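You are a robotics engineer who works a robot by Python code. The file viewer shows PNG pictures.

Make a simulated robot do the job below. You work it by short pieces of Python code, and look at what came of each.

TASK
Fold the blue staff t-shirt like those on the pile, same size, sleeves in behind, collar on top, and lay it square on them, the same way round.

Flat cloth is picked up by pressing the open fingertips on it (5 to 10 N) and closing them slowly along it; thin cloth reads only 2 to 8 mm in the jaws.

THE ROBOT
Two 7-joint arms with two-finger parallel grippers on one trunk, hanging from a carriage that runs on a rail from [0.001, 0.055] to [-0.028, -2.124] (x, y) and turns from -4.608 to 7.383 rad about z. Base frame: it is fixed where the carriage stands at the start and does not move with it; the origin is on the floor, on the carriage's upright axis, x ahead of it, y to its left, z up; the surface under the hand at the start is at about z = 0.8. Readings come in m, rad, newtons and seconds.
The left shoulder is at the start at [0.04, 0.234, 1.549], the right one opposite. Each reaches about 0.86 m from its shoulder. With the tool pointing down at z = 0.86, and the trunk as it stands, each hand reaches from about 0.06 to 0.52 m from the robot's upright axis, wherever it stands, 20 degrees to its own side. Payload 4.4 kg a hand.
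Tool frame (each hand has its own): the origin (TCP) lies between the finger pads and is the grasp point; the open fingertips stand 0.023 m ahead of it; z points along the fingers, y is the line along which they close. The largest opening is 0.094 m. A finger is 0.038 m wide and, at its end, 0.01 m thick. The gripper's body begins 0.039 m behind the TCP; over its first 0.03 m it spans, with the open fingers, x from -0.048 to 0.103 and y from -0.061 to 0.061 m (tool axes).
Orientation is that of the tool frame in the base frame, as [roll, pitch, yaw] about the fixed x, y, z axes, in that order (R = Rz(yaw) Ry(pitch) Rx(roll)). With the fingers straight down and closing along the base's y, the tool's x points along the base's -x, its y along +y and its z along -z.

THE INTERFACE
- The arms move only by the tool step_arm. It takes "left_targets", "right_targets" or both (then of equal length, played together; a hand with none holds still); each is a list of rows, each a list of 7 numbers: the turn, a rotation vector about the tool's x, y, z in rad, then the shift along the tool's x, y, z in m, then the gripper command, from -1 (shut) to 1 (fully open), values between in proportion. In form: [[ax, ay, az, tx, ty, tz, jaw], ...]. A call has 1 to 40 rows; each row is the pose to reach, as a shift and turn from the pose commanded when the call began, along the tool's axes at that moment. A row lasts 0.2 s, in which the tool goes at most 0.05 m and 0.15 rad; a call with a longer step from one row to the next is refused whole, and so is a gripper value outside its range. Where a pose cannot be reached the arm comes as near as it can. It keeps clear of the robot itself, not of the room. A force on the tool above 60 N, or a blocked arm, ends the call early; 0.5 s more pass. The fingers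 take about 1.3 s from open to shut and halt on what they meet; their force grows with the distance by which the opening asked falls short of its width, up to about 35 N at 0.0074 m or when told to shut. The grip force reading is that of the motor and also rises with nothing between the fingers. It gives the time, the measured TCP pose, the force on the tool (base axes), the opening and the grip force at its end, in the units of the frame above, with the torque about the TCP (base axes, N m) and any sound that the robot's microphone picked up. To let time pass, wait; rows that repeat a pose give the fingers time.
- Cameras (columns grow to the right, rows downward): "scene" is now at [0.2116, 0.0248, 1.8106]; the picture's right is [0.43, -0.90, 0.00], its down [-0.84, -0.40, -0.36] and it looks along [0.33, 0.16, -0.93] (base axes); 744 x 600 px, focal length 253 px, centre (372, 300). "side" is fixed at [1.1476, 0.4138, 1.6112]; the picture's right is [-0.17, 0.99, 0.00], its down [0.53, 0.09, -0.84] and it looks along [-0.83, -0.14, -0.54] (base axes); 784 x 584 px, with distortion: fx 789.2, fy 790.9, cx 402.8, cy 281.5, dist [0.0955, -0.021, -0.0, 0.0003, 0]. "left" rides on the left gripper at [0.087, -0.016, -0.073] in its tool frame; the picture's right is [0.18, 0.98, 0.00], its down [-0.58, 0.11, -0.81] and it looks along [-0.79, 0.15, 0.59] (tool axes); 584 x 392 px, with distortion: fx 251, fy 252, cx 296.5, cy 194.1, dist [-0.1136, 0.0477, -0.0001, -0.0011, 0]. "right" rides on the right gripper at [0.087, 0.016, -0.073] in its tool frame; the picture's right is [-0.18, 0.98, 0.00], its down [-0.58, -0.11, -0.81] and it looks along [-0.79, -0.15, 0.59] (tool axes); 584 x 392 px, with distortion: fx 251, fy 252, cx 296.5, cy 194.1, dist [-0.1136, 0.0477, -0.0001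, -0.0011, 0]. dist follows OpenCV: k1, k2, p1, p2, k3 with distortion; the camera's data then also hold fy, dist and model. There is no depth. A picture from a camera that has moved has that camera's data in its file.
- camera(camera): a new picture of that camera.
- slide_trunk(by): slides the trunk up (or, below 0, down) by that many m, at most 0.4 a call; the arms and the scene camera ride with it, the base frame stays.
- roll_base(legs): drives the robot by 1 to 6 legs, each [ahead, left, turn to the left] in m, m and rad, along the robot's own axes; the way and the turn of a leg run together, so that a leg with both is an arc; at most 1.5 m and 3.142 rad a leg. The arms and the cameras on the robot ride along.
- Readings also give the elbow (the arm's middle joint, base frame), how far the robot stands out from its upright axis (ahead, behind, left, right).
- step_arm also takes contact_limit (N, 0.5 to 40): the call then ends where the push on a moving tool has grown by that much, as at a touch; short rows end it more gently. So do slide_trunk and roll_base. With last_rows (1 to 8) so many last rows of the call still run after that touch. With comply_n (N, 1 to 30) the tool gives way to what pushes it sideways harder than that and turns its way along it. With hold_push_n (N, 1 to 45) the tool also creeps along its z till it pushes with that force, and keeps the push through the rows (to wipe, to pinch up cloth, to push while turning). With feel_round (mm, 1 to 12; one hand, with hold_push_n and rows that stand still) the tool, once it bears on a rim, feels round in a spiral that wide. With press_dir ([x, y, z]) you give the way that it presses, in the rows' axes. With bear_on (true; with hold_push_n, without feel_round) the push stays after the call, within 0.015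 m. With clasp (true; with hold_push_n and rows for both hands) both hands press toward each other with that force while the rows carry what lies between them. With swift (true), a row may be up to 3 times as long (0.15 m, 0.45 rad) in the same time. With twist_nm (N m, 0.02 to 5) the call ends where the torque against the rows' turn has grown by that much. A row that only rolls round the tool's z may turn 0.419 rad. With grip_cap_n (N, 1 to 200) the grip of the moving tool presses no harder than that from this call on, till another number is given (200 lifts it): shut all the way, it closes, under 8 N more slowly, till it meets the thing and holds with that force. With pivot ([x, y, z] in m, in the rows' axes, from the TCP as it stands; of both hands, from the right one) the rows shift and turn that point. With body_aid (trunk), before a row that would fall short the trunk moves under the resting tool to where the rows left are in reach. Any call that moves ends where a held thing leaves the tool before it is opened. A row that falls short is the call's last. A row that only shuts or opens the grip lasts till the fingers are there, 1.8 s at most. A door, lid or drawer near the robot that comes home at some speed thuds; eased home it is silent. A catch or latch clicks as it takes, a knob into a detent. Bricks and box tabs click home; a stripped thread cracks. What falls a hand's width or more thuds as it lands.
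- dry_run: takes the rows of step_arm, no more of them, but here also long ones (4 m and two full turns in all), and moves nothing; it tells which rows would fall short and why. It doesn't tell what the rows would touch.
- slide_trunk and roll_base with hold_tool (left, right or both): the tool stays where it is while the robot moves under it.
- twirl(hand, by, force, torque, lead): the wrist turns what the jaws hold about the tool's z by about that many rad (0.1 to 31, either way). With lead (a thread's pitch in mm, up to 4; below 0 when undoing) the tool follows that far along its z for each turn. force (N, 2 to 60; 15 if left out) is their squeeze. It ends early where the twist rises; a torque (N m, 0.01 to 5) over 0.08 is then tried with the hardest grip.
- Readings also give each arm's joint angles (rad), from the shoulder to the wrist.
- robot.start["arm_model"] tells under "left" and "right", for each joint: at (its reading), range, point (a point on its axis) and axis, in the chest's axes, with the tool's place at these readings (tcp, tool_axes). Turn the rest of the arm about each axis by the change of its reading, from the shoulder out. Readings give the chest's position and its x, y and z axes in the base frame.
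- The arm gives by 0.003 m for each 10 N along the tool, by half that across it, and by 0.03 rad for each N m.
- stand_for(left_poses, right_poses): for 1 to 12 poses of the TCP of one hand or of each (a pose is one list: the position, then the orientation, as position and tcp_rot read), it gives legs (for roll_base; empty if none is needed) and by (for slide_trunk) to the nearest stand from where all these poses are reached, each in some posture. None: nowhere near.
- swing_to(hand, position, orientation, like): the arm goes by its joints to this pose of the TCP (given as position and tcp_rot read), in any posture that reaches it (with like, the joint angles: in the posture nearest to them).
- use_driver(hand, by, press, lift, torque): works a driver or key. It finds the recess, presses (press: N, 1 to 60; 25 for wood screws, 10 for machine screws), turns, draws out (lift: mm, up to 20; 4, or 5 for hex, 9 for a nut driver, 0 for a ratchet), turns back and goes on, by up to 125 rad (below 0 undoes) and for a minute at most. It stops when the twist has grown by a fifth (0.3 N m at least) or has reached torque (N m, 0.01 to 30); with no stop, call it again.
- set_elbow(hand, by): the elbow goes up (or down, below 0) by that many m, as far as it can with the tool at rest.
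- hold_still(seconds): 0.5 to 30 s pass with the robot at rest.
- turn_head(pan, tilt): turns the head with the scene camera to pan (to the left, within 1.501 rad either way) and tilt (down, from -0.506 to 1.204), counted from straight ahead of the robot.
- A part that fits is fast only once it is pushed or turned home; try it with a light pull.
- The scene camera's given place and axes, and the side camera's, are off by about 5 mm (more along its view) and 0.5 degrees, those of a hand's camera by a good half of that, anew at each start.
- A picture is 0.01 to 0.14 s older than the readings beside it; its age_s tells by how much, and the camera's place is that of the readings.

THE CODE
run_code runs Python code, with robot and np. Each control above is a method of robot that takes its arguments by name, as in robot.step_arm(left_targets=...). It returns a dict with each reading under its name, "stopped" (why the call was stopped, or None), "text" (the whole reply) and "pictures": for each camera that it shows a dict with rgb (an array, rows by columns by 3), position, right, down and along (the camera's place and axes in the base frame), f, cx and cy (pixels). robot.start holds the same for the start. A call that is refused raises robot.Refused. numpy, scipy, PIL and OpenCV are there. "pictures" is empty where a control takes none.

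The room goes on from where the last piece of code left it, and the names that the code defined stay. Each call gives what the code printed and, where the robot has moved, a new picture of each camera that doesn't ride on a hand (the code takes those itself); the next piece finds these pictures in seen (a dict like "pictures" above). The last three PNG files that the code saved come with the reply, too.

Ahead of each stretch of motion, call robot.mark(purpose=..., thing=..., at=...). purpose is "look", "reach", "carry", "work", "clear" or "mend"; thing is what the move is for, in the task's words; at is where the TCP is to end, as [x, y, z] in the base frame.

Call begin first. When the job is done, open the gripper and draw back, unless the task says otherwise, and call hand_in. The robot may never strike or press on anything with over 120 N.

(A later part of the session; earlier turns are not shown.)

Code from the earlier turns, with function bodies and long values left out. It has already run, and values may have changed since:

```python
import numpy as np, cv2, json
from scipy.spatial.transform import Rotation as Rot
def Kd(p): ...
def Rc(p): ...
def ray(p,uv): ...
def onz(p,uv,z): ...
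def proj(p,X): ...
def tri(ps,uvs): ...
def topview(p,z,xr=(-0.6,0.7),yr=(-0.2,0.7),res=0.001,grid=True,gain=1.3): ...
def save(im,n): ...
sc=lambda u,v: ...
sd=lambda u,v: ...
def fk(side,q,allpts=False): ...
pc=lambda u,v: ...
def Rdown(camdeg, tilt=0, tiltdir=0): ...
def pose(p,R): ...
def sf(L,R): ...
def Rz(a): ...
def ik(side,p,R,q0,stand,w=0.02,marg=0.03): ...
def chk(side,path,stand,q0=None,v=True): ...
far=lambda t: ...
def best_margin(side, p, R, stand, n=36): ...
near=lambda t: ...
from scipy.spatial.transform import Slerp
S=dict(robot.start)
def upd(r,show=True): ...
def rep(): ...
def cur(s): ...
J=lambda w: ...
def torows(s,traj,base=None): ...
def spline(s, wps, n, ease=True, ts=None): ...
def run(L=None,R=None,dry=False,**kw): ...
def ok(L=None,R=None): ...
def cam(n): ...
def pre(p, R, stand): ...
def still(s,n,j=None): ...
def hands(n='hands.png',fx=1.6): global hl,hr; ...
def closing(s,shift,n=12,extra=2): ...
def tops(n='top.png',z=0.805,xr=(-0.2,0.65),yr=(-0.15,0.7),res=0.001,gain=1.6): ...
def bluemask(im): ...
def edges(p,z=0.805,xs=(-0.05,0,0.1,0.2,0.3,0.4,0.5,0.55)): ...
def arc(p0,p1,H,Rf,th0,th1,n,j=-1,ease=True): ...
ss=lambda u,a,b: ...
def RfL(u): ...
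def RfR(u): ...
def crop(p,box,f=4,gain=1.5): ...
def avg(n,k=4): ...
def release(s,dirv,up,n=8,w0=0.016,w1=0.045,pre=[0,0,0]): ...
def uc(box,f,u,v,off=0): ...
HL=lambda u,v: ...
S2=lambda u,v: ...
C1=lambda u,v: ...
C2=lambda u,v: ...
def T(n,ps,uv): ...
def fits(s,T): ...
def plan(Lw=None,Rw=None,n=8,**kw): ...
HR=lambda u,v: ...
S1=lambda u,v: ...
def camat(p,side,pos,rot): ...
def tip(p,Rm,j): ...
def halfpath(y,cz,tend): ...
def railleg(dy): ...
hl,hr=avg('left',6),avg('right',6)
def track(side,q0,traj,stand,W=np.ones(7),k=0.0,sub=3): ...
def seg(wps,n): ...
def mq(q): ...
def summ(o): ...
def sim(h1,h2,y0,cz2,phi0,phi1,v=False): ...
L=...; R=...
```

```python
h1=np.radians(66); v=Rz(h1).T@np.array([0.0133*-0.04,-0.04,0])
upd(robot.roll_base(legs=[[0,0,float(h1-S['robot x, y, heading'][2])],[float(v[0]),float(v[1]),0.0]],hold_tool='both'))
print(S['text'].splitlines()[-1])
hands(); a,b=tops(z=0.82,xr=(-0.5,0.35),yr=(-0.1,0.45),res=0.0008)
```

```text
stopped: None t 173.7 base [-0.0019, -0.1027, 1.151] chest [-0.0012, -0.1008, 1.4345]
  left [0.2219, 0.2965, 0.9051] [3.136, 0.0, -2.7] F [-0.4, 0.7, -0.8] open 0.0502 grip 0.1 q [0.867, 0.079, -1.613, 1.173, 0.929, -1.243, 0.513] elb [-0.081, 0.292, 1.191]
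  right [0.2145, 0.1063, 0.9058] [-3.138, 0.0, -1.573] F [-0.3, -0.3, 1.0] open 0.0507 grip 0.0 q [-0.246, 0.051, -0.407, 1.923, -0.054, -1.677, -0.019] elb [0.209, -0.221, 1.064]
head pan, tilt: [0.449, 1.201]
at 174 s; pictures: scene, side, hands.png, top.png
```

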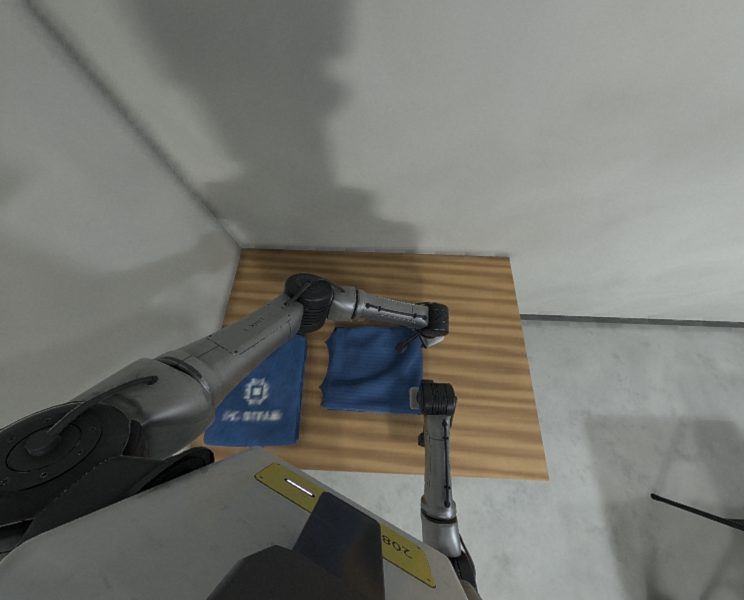

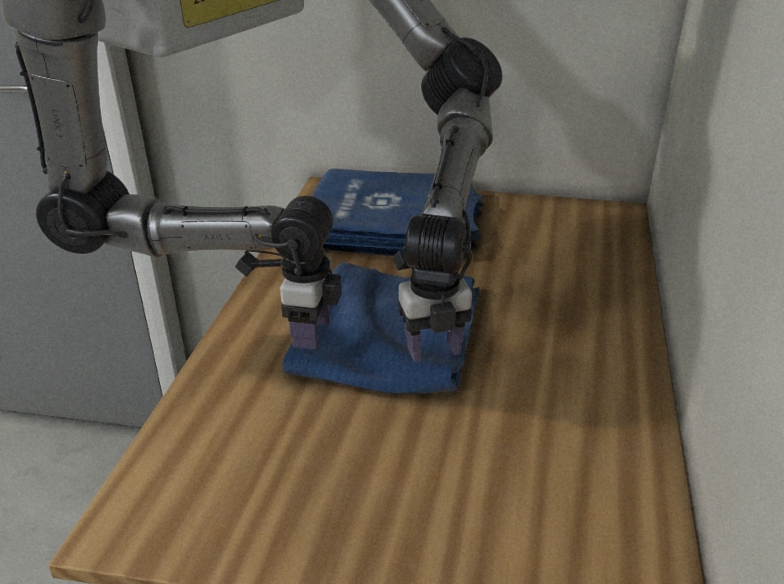

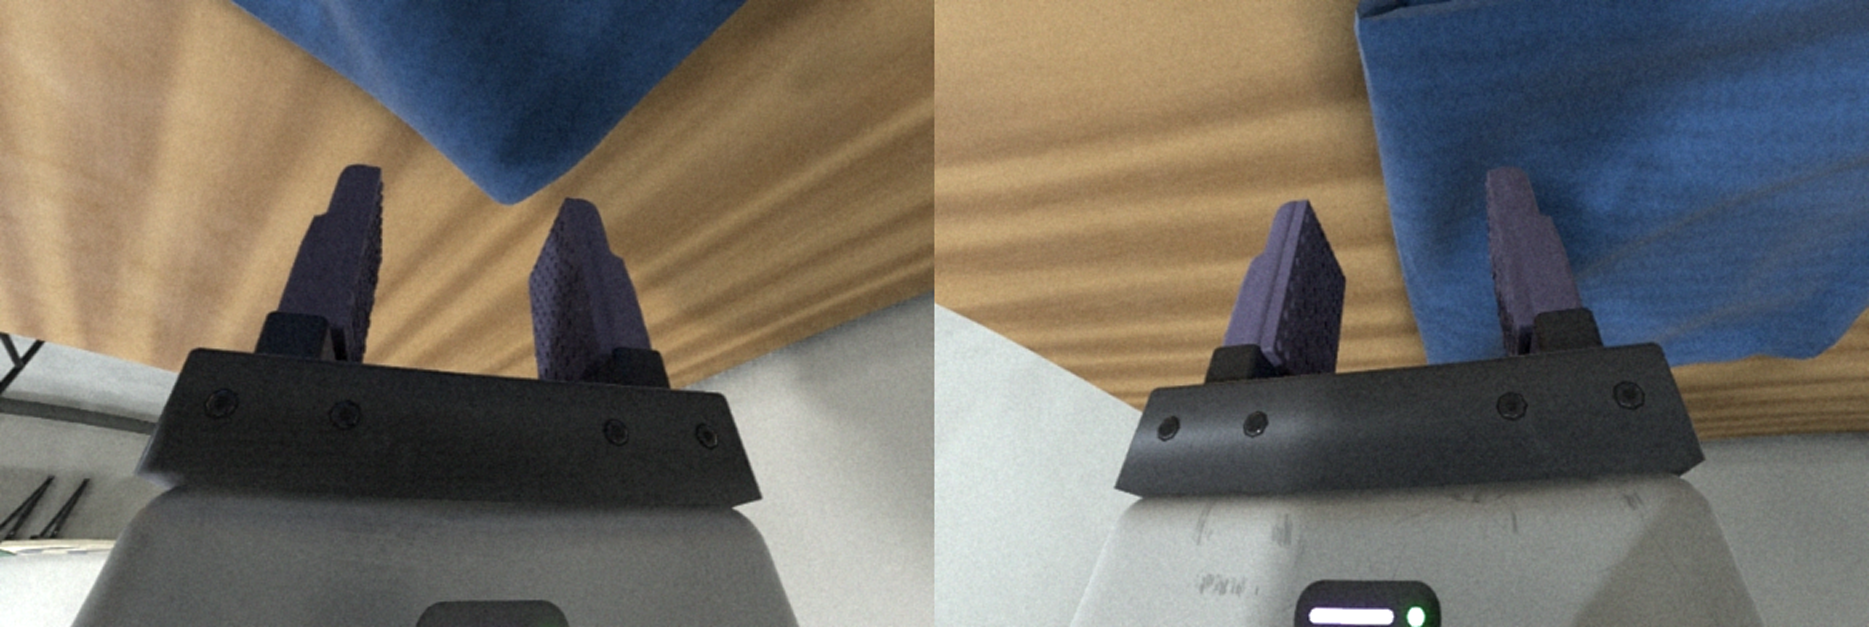

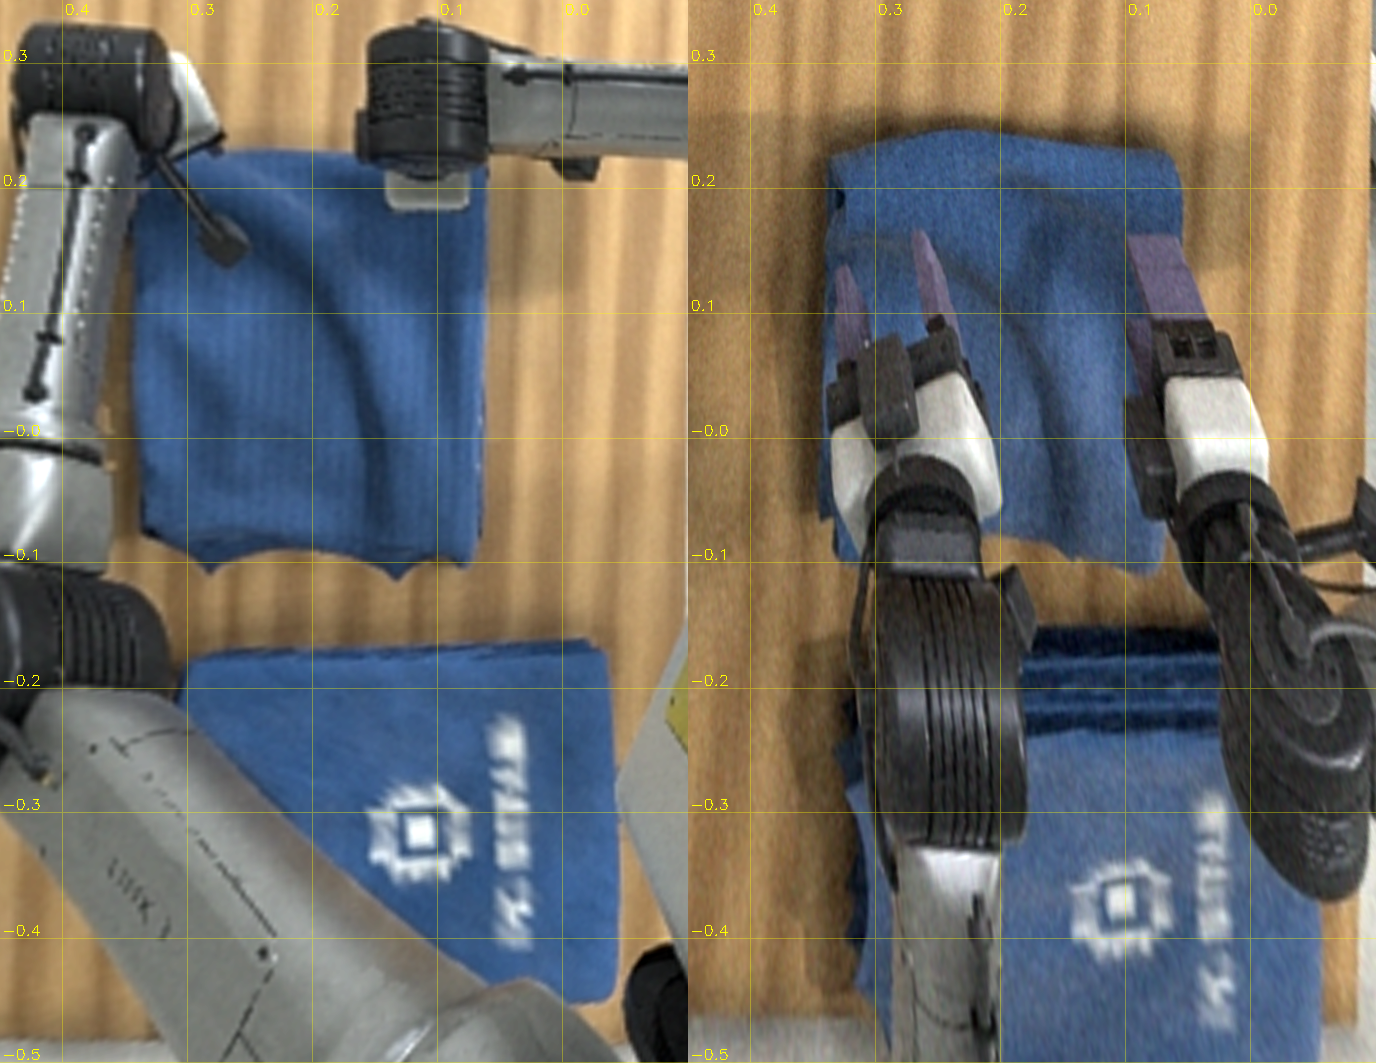

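```python
print(onz(hr,[((1372-934)/1.6,120/1.6),((1388-934)/1.6,215/1.6),((1425-934)/1.6,350/1.6)],0.816).round(3))
print(onz(hl,[(400/1.6,122/1.6),(460/1.6,170/1.6),(510/1.6,204/1.6),(640/1.6,98/1.6)],0.822).round(3))
RG=Rdown(-90,5,180)
L,R=plan([tip([0.228,0.293,0.862],Rdown(240,3,180),J(0.055)),tip([0.228,0.292,0.853],RG,J(0.055))],[tip([0.221,0.107,0.862],Rdown(-90,3,180),J(0.055)),tip([0.221,0.107,0.853],RG,J(0.055))],8)
if ok(L,R):
    run(L,R); hands()
```

```text
[[0.228 0.101 0.816]
 [0.233 0.152 0.816]
 [0.235 0.289 0.816]]
[[0.235 0.269 0.822]
 [0.24  0.302 0.822]
 [0.242 0.333 0.822]
 [0.17  0.34  0.822]]
dry: every row is in reach
stopped: None t 176.2 base [-0.0019, -0.1028, 1.151] chest [-0.0011, -0.1009, 1.4347]
  left [0.2304, 0.2923, 0.8764] [3.051, -0.003, -1.573] F [-0.8, -0.1, 0.4] open 0.0533 grip 0.1 q [0.742, -0.037, -1.421, 0.958, 0.771, -1.337, 1.487] elb [-0.054, 0.246, 1.163]
  right [0.2233, 0.1067, 0.8763] [3.058, 0.002, -1.573] F [1.6, -0.3, 0.7] open 0.0538 grip 0.1 q [-0.236, 0.061, -0.351, 1.829, 0.059, -1.59, -0.063] elb [0.216, -0.219, 1.064]
at 176 s; pictures: scene, side, hands.png
```

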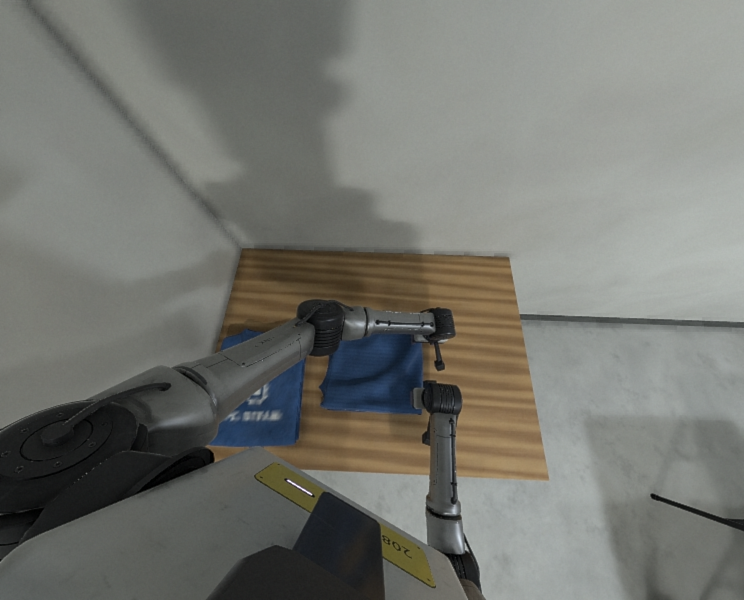

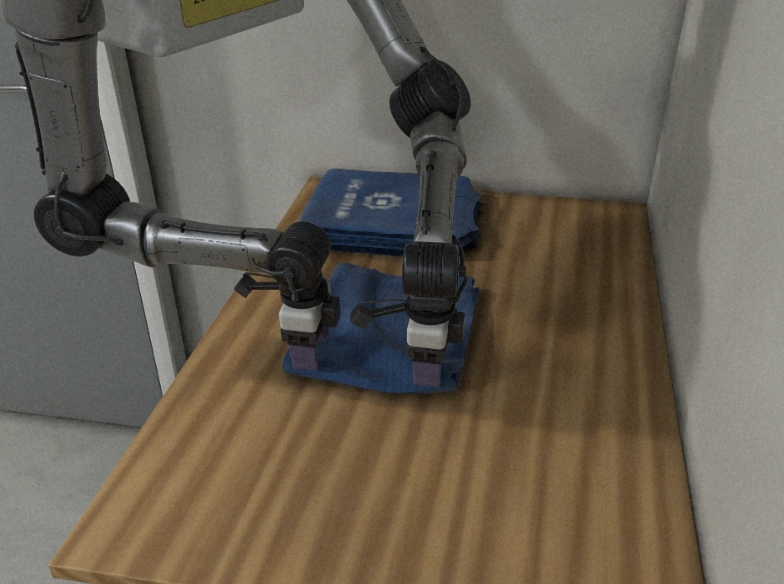

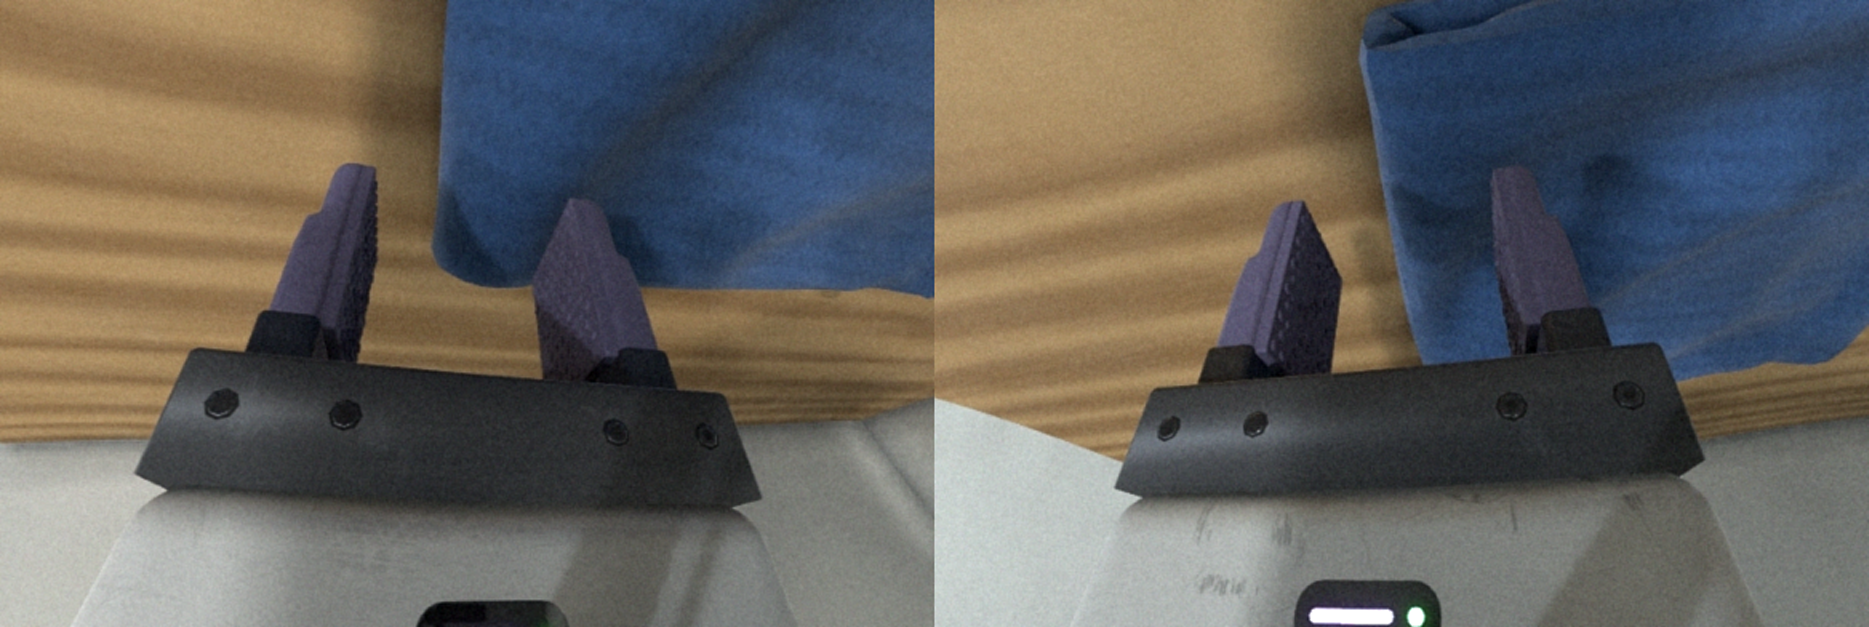

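```python
L,R=plan([tip([0.233,0.292,0.818],RG,J(0.055))],[tip([0.225,0.107,0.818],RG,J(0.055))],5)
if ok(L,R):
    run(L,R); run(still('left',7),still('right',7),hold_push_n=6); hands()
```

```text
dry: every row is in reach
stopped: None t 177.5 base [-0.0019, -0.1028, 1.151] chest [-0.0013, -0.1009, 1.4347]
  left [0.2342, 0.2915, 0.8411] [3.054, 0.003, -1.569] F [0.4, 0.8, 0.6] open 0.0533 grip 0.1 q [0.712, -0.119, -1.419, 0.754, 0.754, -1.223, 1.419] elb [-0.031, 0.224, 1.159]
  right [0.2267, 0.1068, 0.8407] [3.049, 0.002, -1.572] F [0.5, -1.0, 0.4] open 0.0538 grip 0.2 q [-0.22, 0.065, -0.344, 1.709, 0.079, -1.485, -0.077] elb [0.22, -0.214, 1.063]
stopped: None t 179.3 base [-0.0019, -0.1028, 1.151] chest [-0.0012, -0.1009, 1.4347]
  left [0.2334, 0.2914, 0.8332] [3.053, 0.003, -1.569] F [1.1, -0.1, 2.4] open 0.0533 grip 0.4 q [0.707, -0.136, -1.419, 0.705, 0.752, -1.199, 1.4] elb [-0.026, 0.219, 1.159]
  right [0.2261, 0.1072, 0.8328] [3.049, 0.0, -1.572] F [0.7, -0.7, 1.9] open 0.0538 grip 0.0 q [-0.215, 0.063, -0.344, 1.679, 0.079, -1.461, -0.079] elb [0.22, -0.212, 1.063]
at 179 s; pictures: scene, side, hands.png
```

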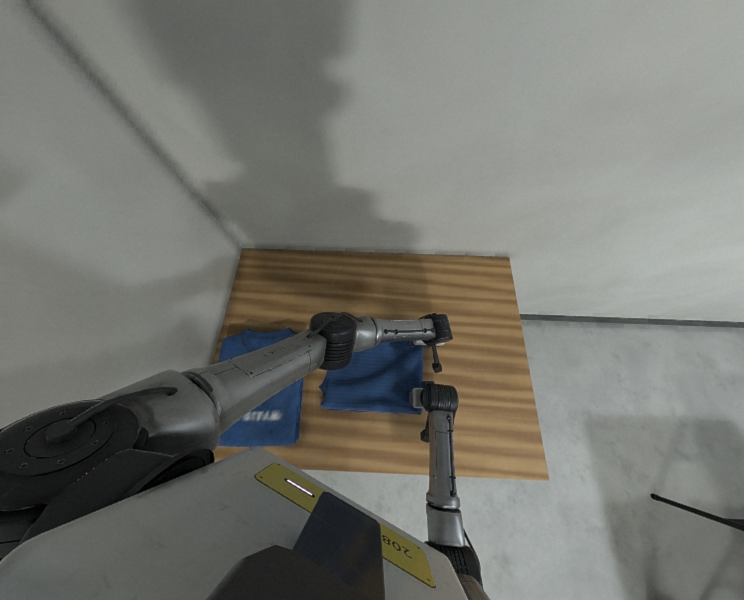

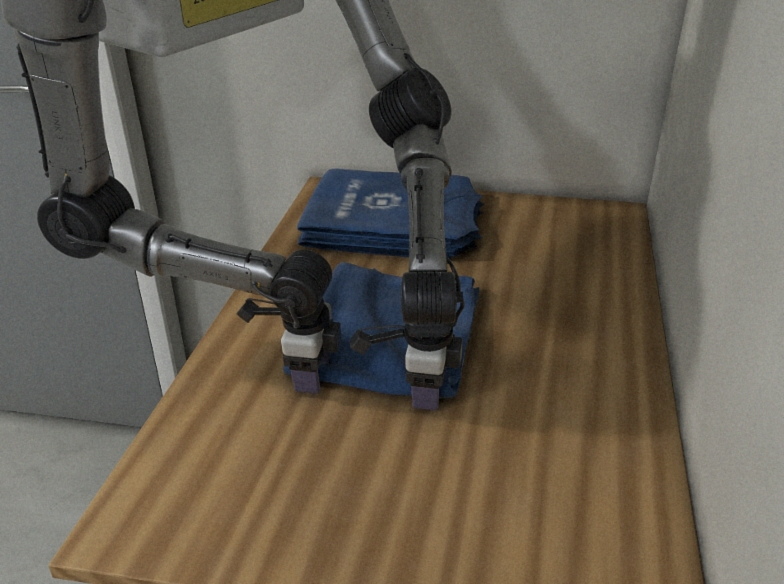

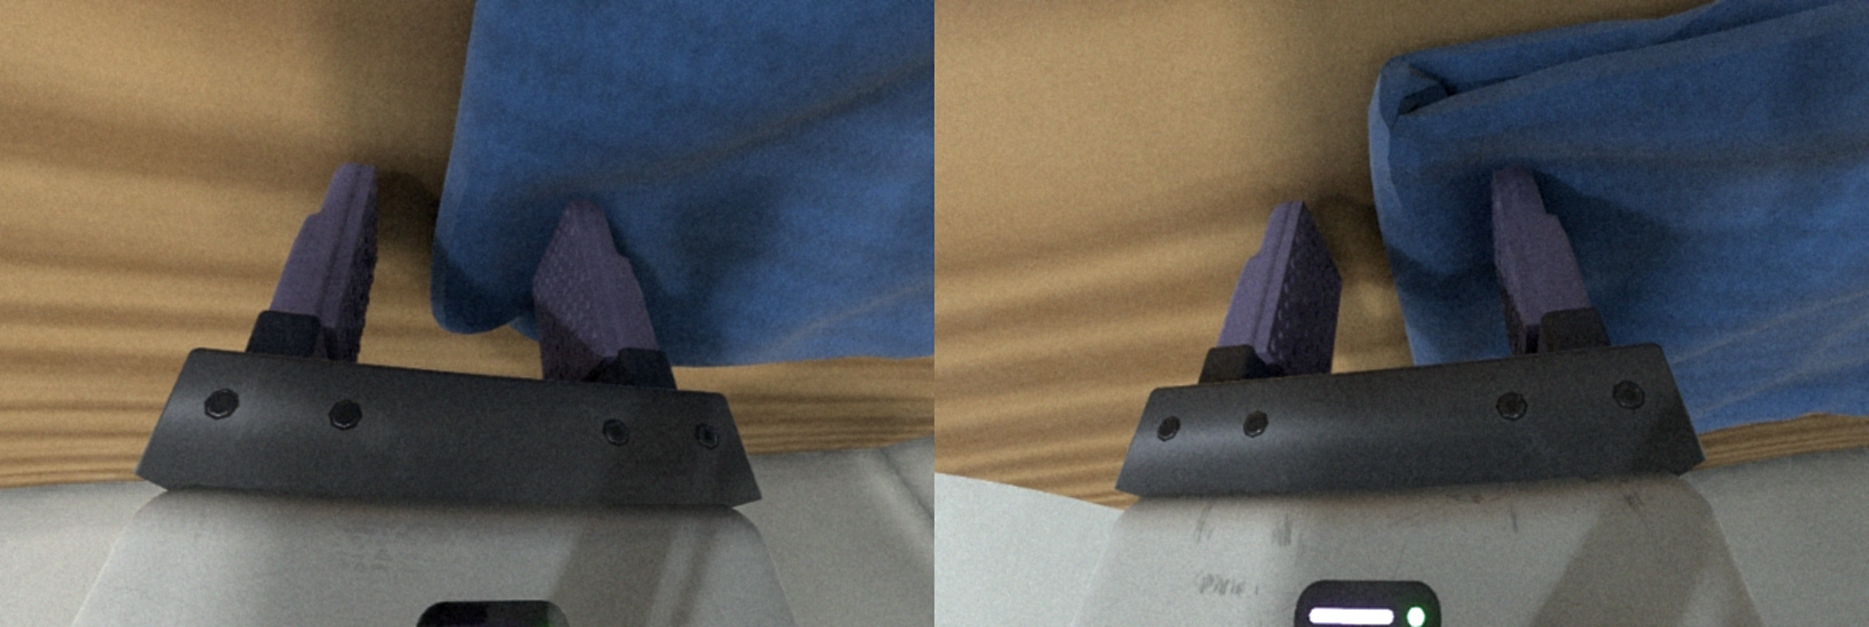

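```python
run(still('left',4)+closing('left',[-0.021,0,0],n=12),still('right',4)+closing('right',[-0.021,0,0],n=12),hold_push_n=6)
hands()
```

```text
stopped: None t 183.3 base [-0.0019, -0.1028, 1.151] chest [-0.0006, -0.1003, 1.4346]
  left [0.2155, 0.2926, 0.831] [3.063, 0.004, -1.566] F [4.2, 0.6, 6.5] open 0.0081 grip 24.9 q [0.686, -0.061, -1.415, 0.82, 0.735, -1.215, 1.433] elb [-0.052, 0.228, 1.15]
  right [0.2059, 0.1102, 0.8377] [3.053, 0.002, -1.569] F [1.3, 2.3, 9.1] open 0.0073 grip 29.7 q [-0.227, 0.035, -0.375, 1.691, 0.04, -1.471, -0.052] elb [0.208, -0.211, 1.063]
at 183 s; pictures: scene, side, hands.png
```

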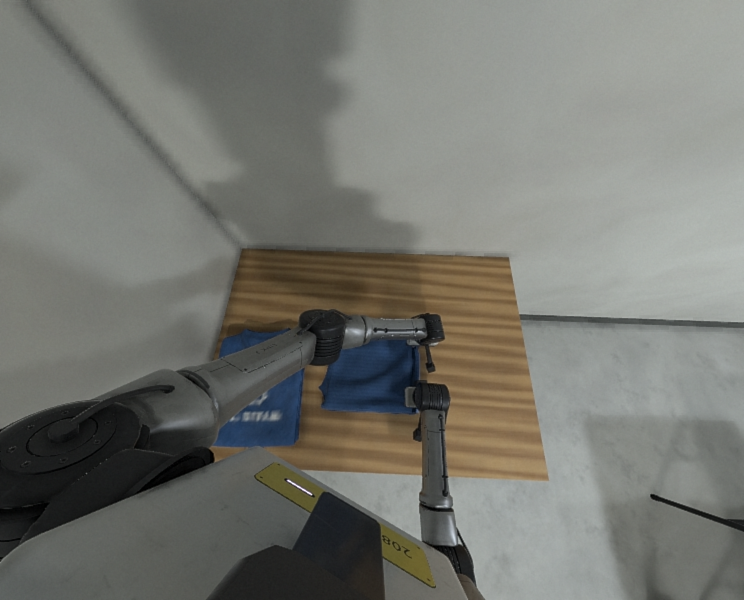

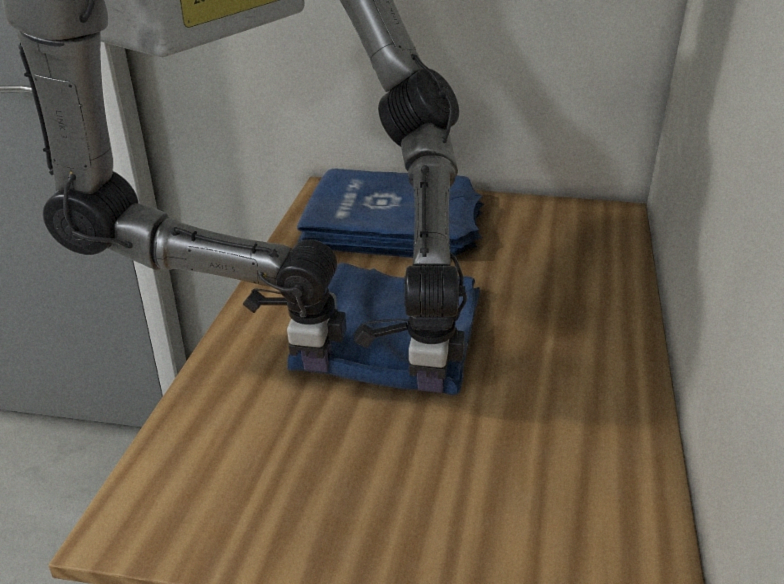

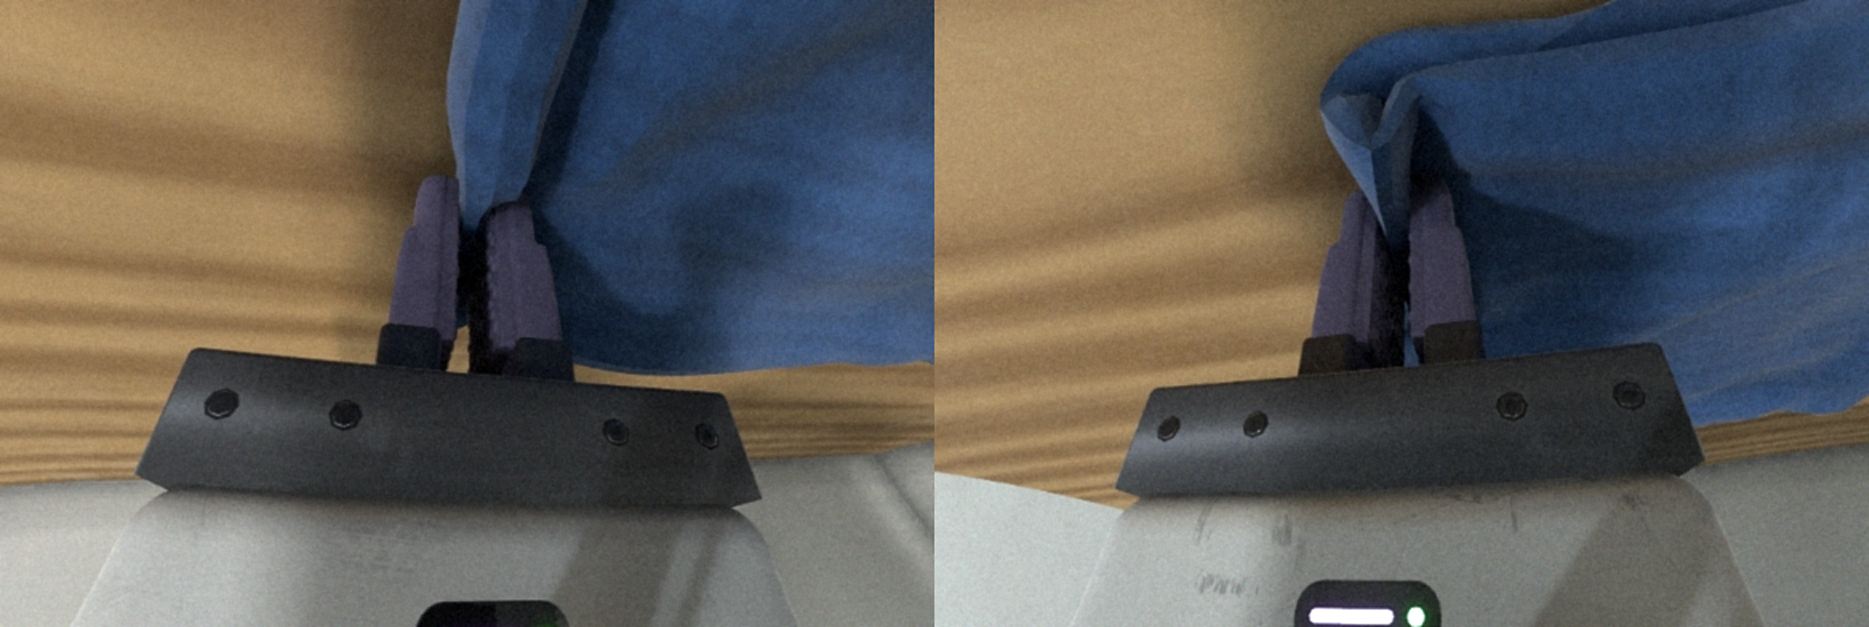

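```python
robot.mark(purpose='carry',thing='folded blue t-shirt, to the pile',at=[-0.30,-0.04,0.89])
upd(robot.slide_trunk(by=0.115))
y0=S['chest position'][1]; h1=np.degrees(S['robot x, y, heading'][2]); cz=S['chest position'][2]
o0=np.array([S['chest position'][0],y0,0]); HW=0.0915; d=Rz(np.radians(2.5))
def lay(sg,y,z,phi,dx=0.0):
    c=np.array([-0.302-(y-0.115)*np.tan(np.radians(2.5))+dx,y,z])
    return tip(c+d@np.array([sg*HW,0,0]),Rdown(2.5,phi,92.5),-1)
for h2,phi in[(158,35),(158,45),(150,45),(150,55),(145,50)]:
    M=Rz(np.radians(h1-h2)); W={}
    print(h2,phi)
    for s,sg in(('left',-1),('right',1)):
        Ph,Rh,_=lay(sg,0.32,1.225,phi); Pe,Re,_=lay(sg,-0.01,0.88,55)
        W[s]=[(M@(Ph-o0)+o0,M@Rh,-1)]
        B=track(s,S[s+'_joint angles'],seg([cur(s),W[s][0]],20),(y0,h1,cz)); el=B[-1][2]
        C=track(s,B[-1][0],seg([(Ph,Rh),(Pe,Re)],24),(y0,h2,cz))
        print('  ',s,W[s][0][0].round(2),summ(B),'rad %.2f'%np.hypot(el[0],el[1]-y0),'|',summ(C),C[-1][0].round(2))
    L,R=plan(W['left'],W['right'],16); ok(L,R)
```

```text
stopped: None t 185.3 base [-0.0019, -0.1028, 1.151] chest [-0.0014, -0.1009, 1.5497]
  left [0.2121, 0.2912, 0.9431] [3.06, 0.004, -1.566] F [-0.4, -0.2, -1.1] open 0.0075 grip 23.8 q [0.681, -0.061, -1.414, 0.817, 0.731, -1.213, 1.429] elb [-0.053, 0.227, 1.264]
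  right [0.2045, 0.1071, 0.9488] [3.049, -0.003, -1.569] F [0.8, -0.7, 0.3] open 0.0073 grip 29.7 q [-0.227, 0.037, -0.377, 1.681, 0.042, -1.464, -0.051] elb [0.208, -0.212, 1.178]
158 35
   left [0.42 0.28 1.24] err 0.000 marg 0.25(j2) elbx -0.06 elby 0.27 rad 0.37 | err 0.000 marg 0.29(j2) elbx -0.37 elby -0.13 [ 0.67  0.41 -2.    1.08  1.11  0.35  1.4 ]
   right [0.42 0.1  1.24] err 0.000 marg 0.01(j6) elbx 0.21 elby -0.14 rad 0.23 | err 0.000 marg 0.00(j2) elbx -0.00 elby 0.12 [-0.1  -0.4  -0.58  0.69 -1.31 -1.52  0.81]
dry: every row is in reach
158 45
   left [0.41 0.28 1.24] err 0.000 marg 0.31(j2) elbx -0.07 elby 0.27 rad 0.37 | err 0.000 marg 0.35(j2) elbx -0.37 elby -0.15 [ 0.66  0.41 -1.97  1.08  1.07  0.34  1.42]
   right [0.41 0.1  1.24] err 0.000 marg 0.01(j6) elbx 0.21 elby -0.17 rad 0.30 | err 0.000 marg 0.04(j6) elbx -0.01 elby 0.18 [-0.07 -0.36 -0.71  0.69 -1.18 -1.57  0.83]
dry: every row is in reach
150 45
   left [0.36 0.34 1.24] err 0.000 marg 0.37(j2) elbx -0.09 elby 0.29 rad 0.40 | err 0.000 marg 0.50(j2) elbx -0.40 elby -0.15 [ 0.41  0.56 -1.54  1.17  0.7   0.22  1.54]
   right [0.38 0.16 1.24] err 0.000 marg 0.00(j6) elbx 0.21 elby -0.13 rad 0.29 | err 0.000 marg 0.01(j2) elbx -0.01 elby 0.18 [-0.04 -0.39 -0.84  0.58 -1.15 -1.54  0.84]
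dry: every row is in reach
150 55
   left [0.35 0.34 1.24] err 0.000 marg 0.37(j2) elbx -0.11 elby 0.28 rad 0.39 | err 0.000 marg 0.54(j2) elbx -0.39 elby -0.17 [ 0.41  0.56 -1.53  1.17  0.68  0.22  1.55]
   right [0.38 0.16 1.24] err 0.000 marg 0.00(j6) elbx 0.21 elby -0.14 rad 0.34 | err 0.000 marg 0.02(j6) elbx -0.01 elby 0.22 [-0.01 -0.38 -0.93  0.58 -1.05 -1.57  0.85]
dry: every row is in reach
145 50
   left [0.31 0.37 1.24] err 0.000 marg 0.38(j2) elbx -0.13 elby 0.30 rad 0.42 | err 0.000 marg 0.62(j2) elbx -0.41 elby -0.16 [ 0.26  0.61 -1.31  1.21  0.5   0.19  1.65]
   right [0.36 0.19 1.24] err 0.000 marg 0.00(j6) elbx 0.21 elby -0.11 rad 0.32 | err 0.000 marg 0.00(j2) elbx -0.02 elby 0.20 [ 0.02 -0.4  -1.09  0.51 -0.95 -1.57  0.88]
dry: every row is in reach
at 186 s; pictures: scene, side
```

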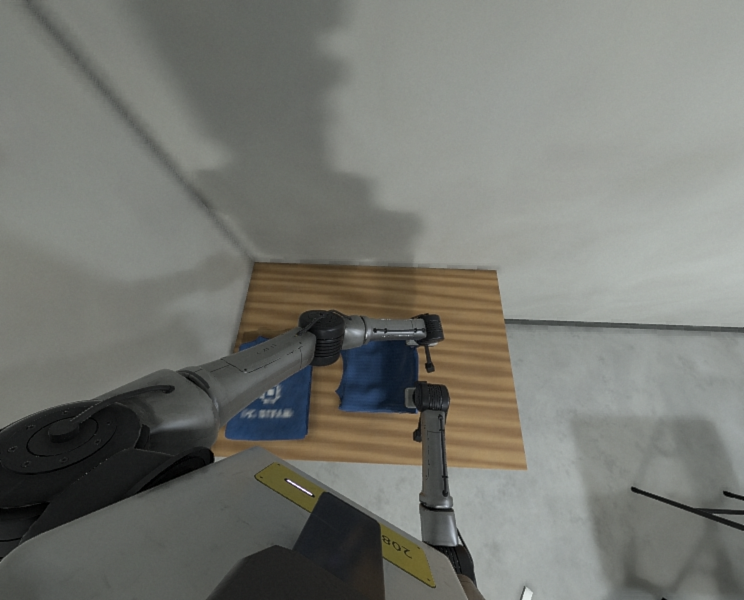

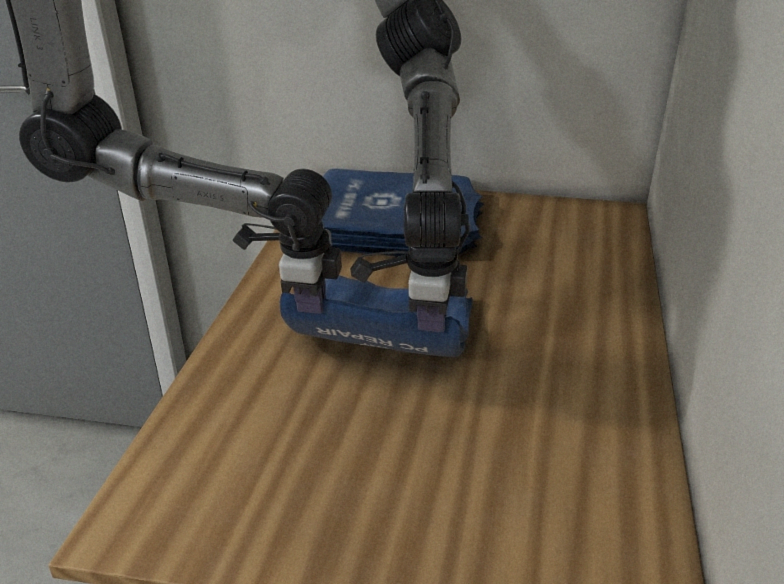

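```python
h2=158; M=Rz(np.radians(h1-h2)); W={}
for s,sg in(('left',-1),('right',1)):
    Ph,Rh,_=lay(sg,0.32,1.225,45); P1=M@(Ph-o0)+o0; p0,R0=cur(s)
    mid=p0+(P1-p0)*np.array([0.42,0.5,0.62])
    W[s]=[(mid,Slerp([0,1],Rot.from_matrix([R0,M@Rh]))(0.35).as_matrix(),-1),(P1,M@Rh,-1)]
L,R=plan(W['left'],W['right'],26)
if ok(L,R):
    run(L,R); hands(); b=avg('side'); save(crop(b,(150,150,550,584),2.5,1.6),'c1.png')
```

```text
dry: every row is in reach
stopped: None t 191.3 base [-0.0019, -0.1028, 1.151] chest [-0.0014, -0.1009, 1.549]
  left [0.4139, 0.285, 1.2412] [-2.36, 0.002, -1.562] F [-1.4, 0.8, -0.6] open 0.007 grip 22.1 q [0.845, -0.098, -1.131, 1.323, 0.71, -0.993, 1.588] elb [-0.024, 0.266, 1.313]
  right [0.4148, 0.1017, 1.2415] [-2.354, 0.003, -1.56] F [-1.1, 1.6, -3.8] open 0.007 grip 29.0 q [-0.099, -0.105, -0.082, 2.347, -0.852, -1.773, -0.77] elb [0.189, -0.1491, 1.176]
at 193 s; pictures: scene, side, hands.png, c1.png
```

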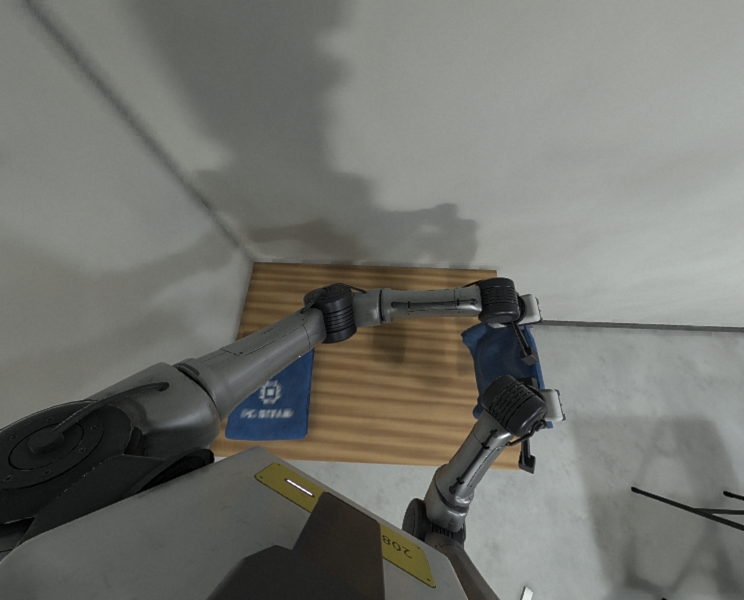

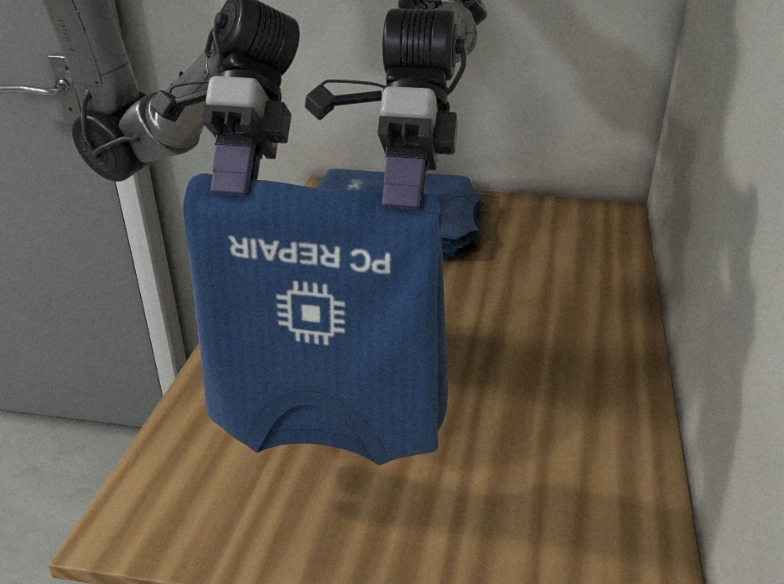

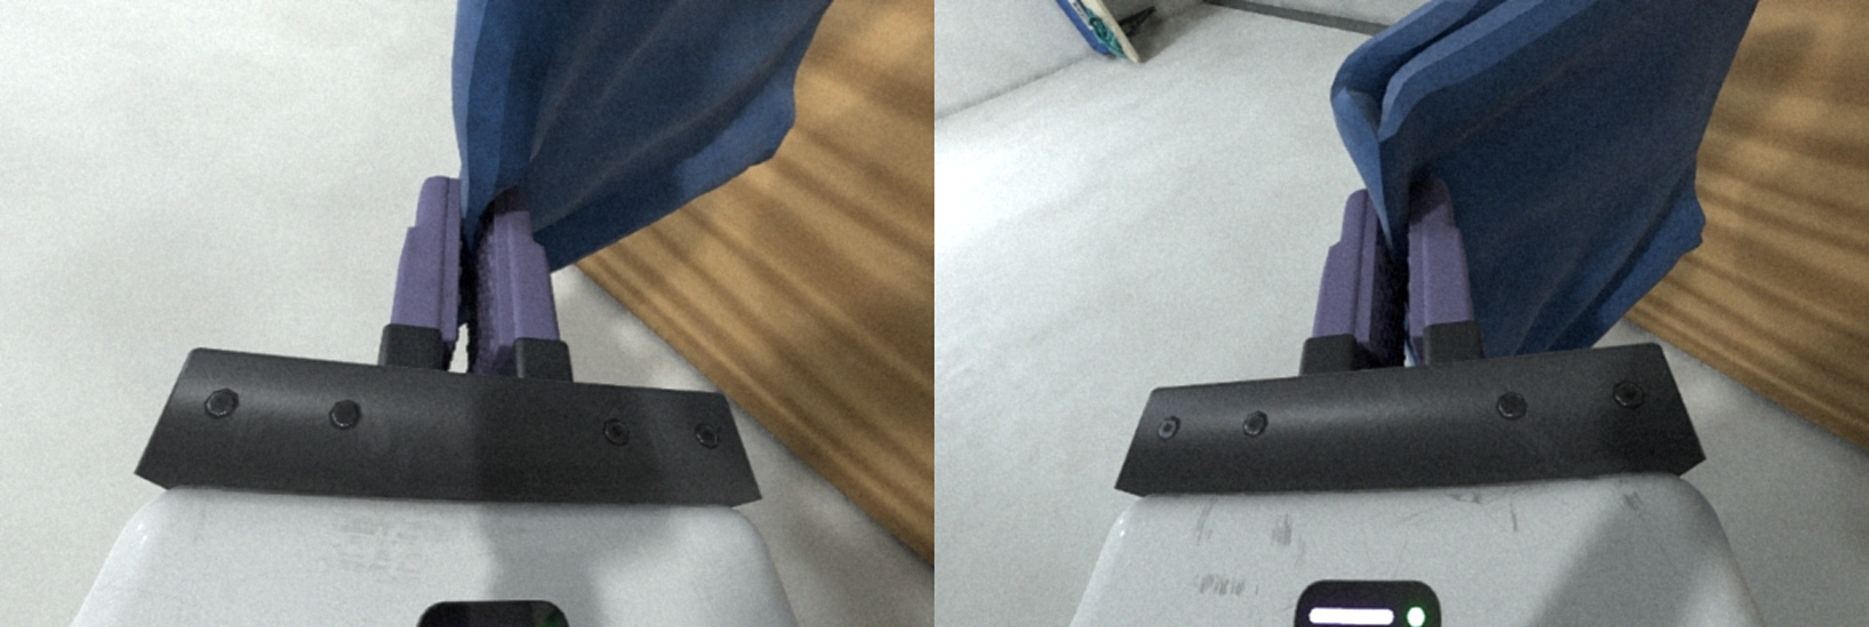

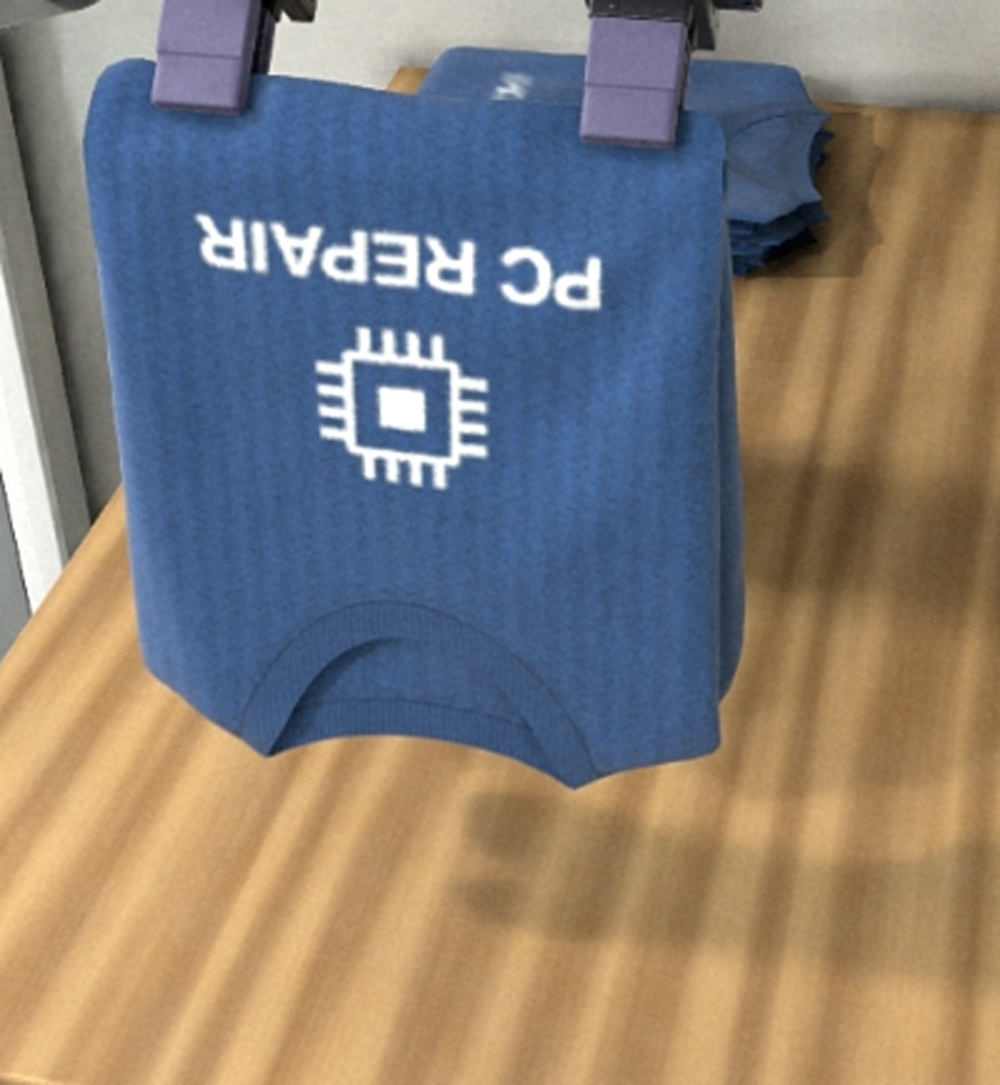

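```python
rep()
sd=avg('side'); sc=avg('scene')
from PIL import Image
Image.fromarray(sd['rgb'].astype('uint8')).resize((1568,1168),Image.LANCZOS).save('side_now.png')
Image.fromarray(sc['rgb'].astype('uint8')).resize((1488,1200),Image.LANCZOS).save('scene_now.png')
```

```text
stopped: None t 191.3 base [-0.0019, -0.1028, 1.151] chest [-0.0014, -0.1009, 1.549]
  left [0.4139, 0.285, 1.2412] [-2.36, 0.002, -1.562] F [-1.4, 0.8, -0.6] open 0.007 grip 22.1 q [0.845, -0.098, -1.131, 1.323, 0.71, -0.993, 1.588] elb [-0.024, 0.266, 1.313]
  right [0.4148, 0.1017, 1.2415] [-2.354, 0.003, -1.56] F [-1.1, 1.6, -3.8] open 0.007 grip 29.0 q [-0.099, -0.105, -0.082, 2.347, -0.852, -1.773, -0.77] elb [0.189, -0.1491, 1.176]
at 193 s; pictures: side_now.png, scene_now.png
```

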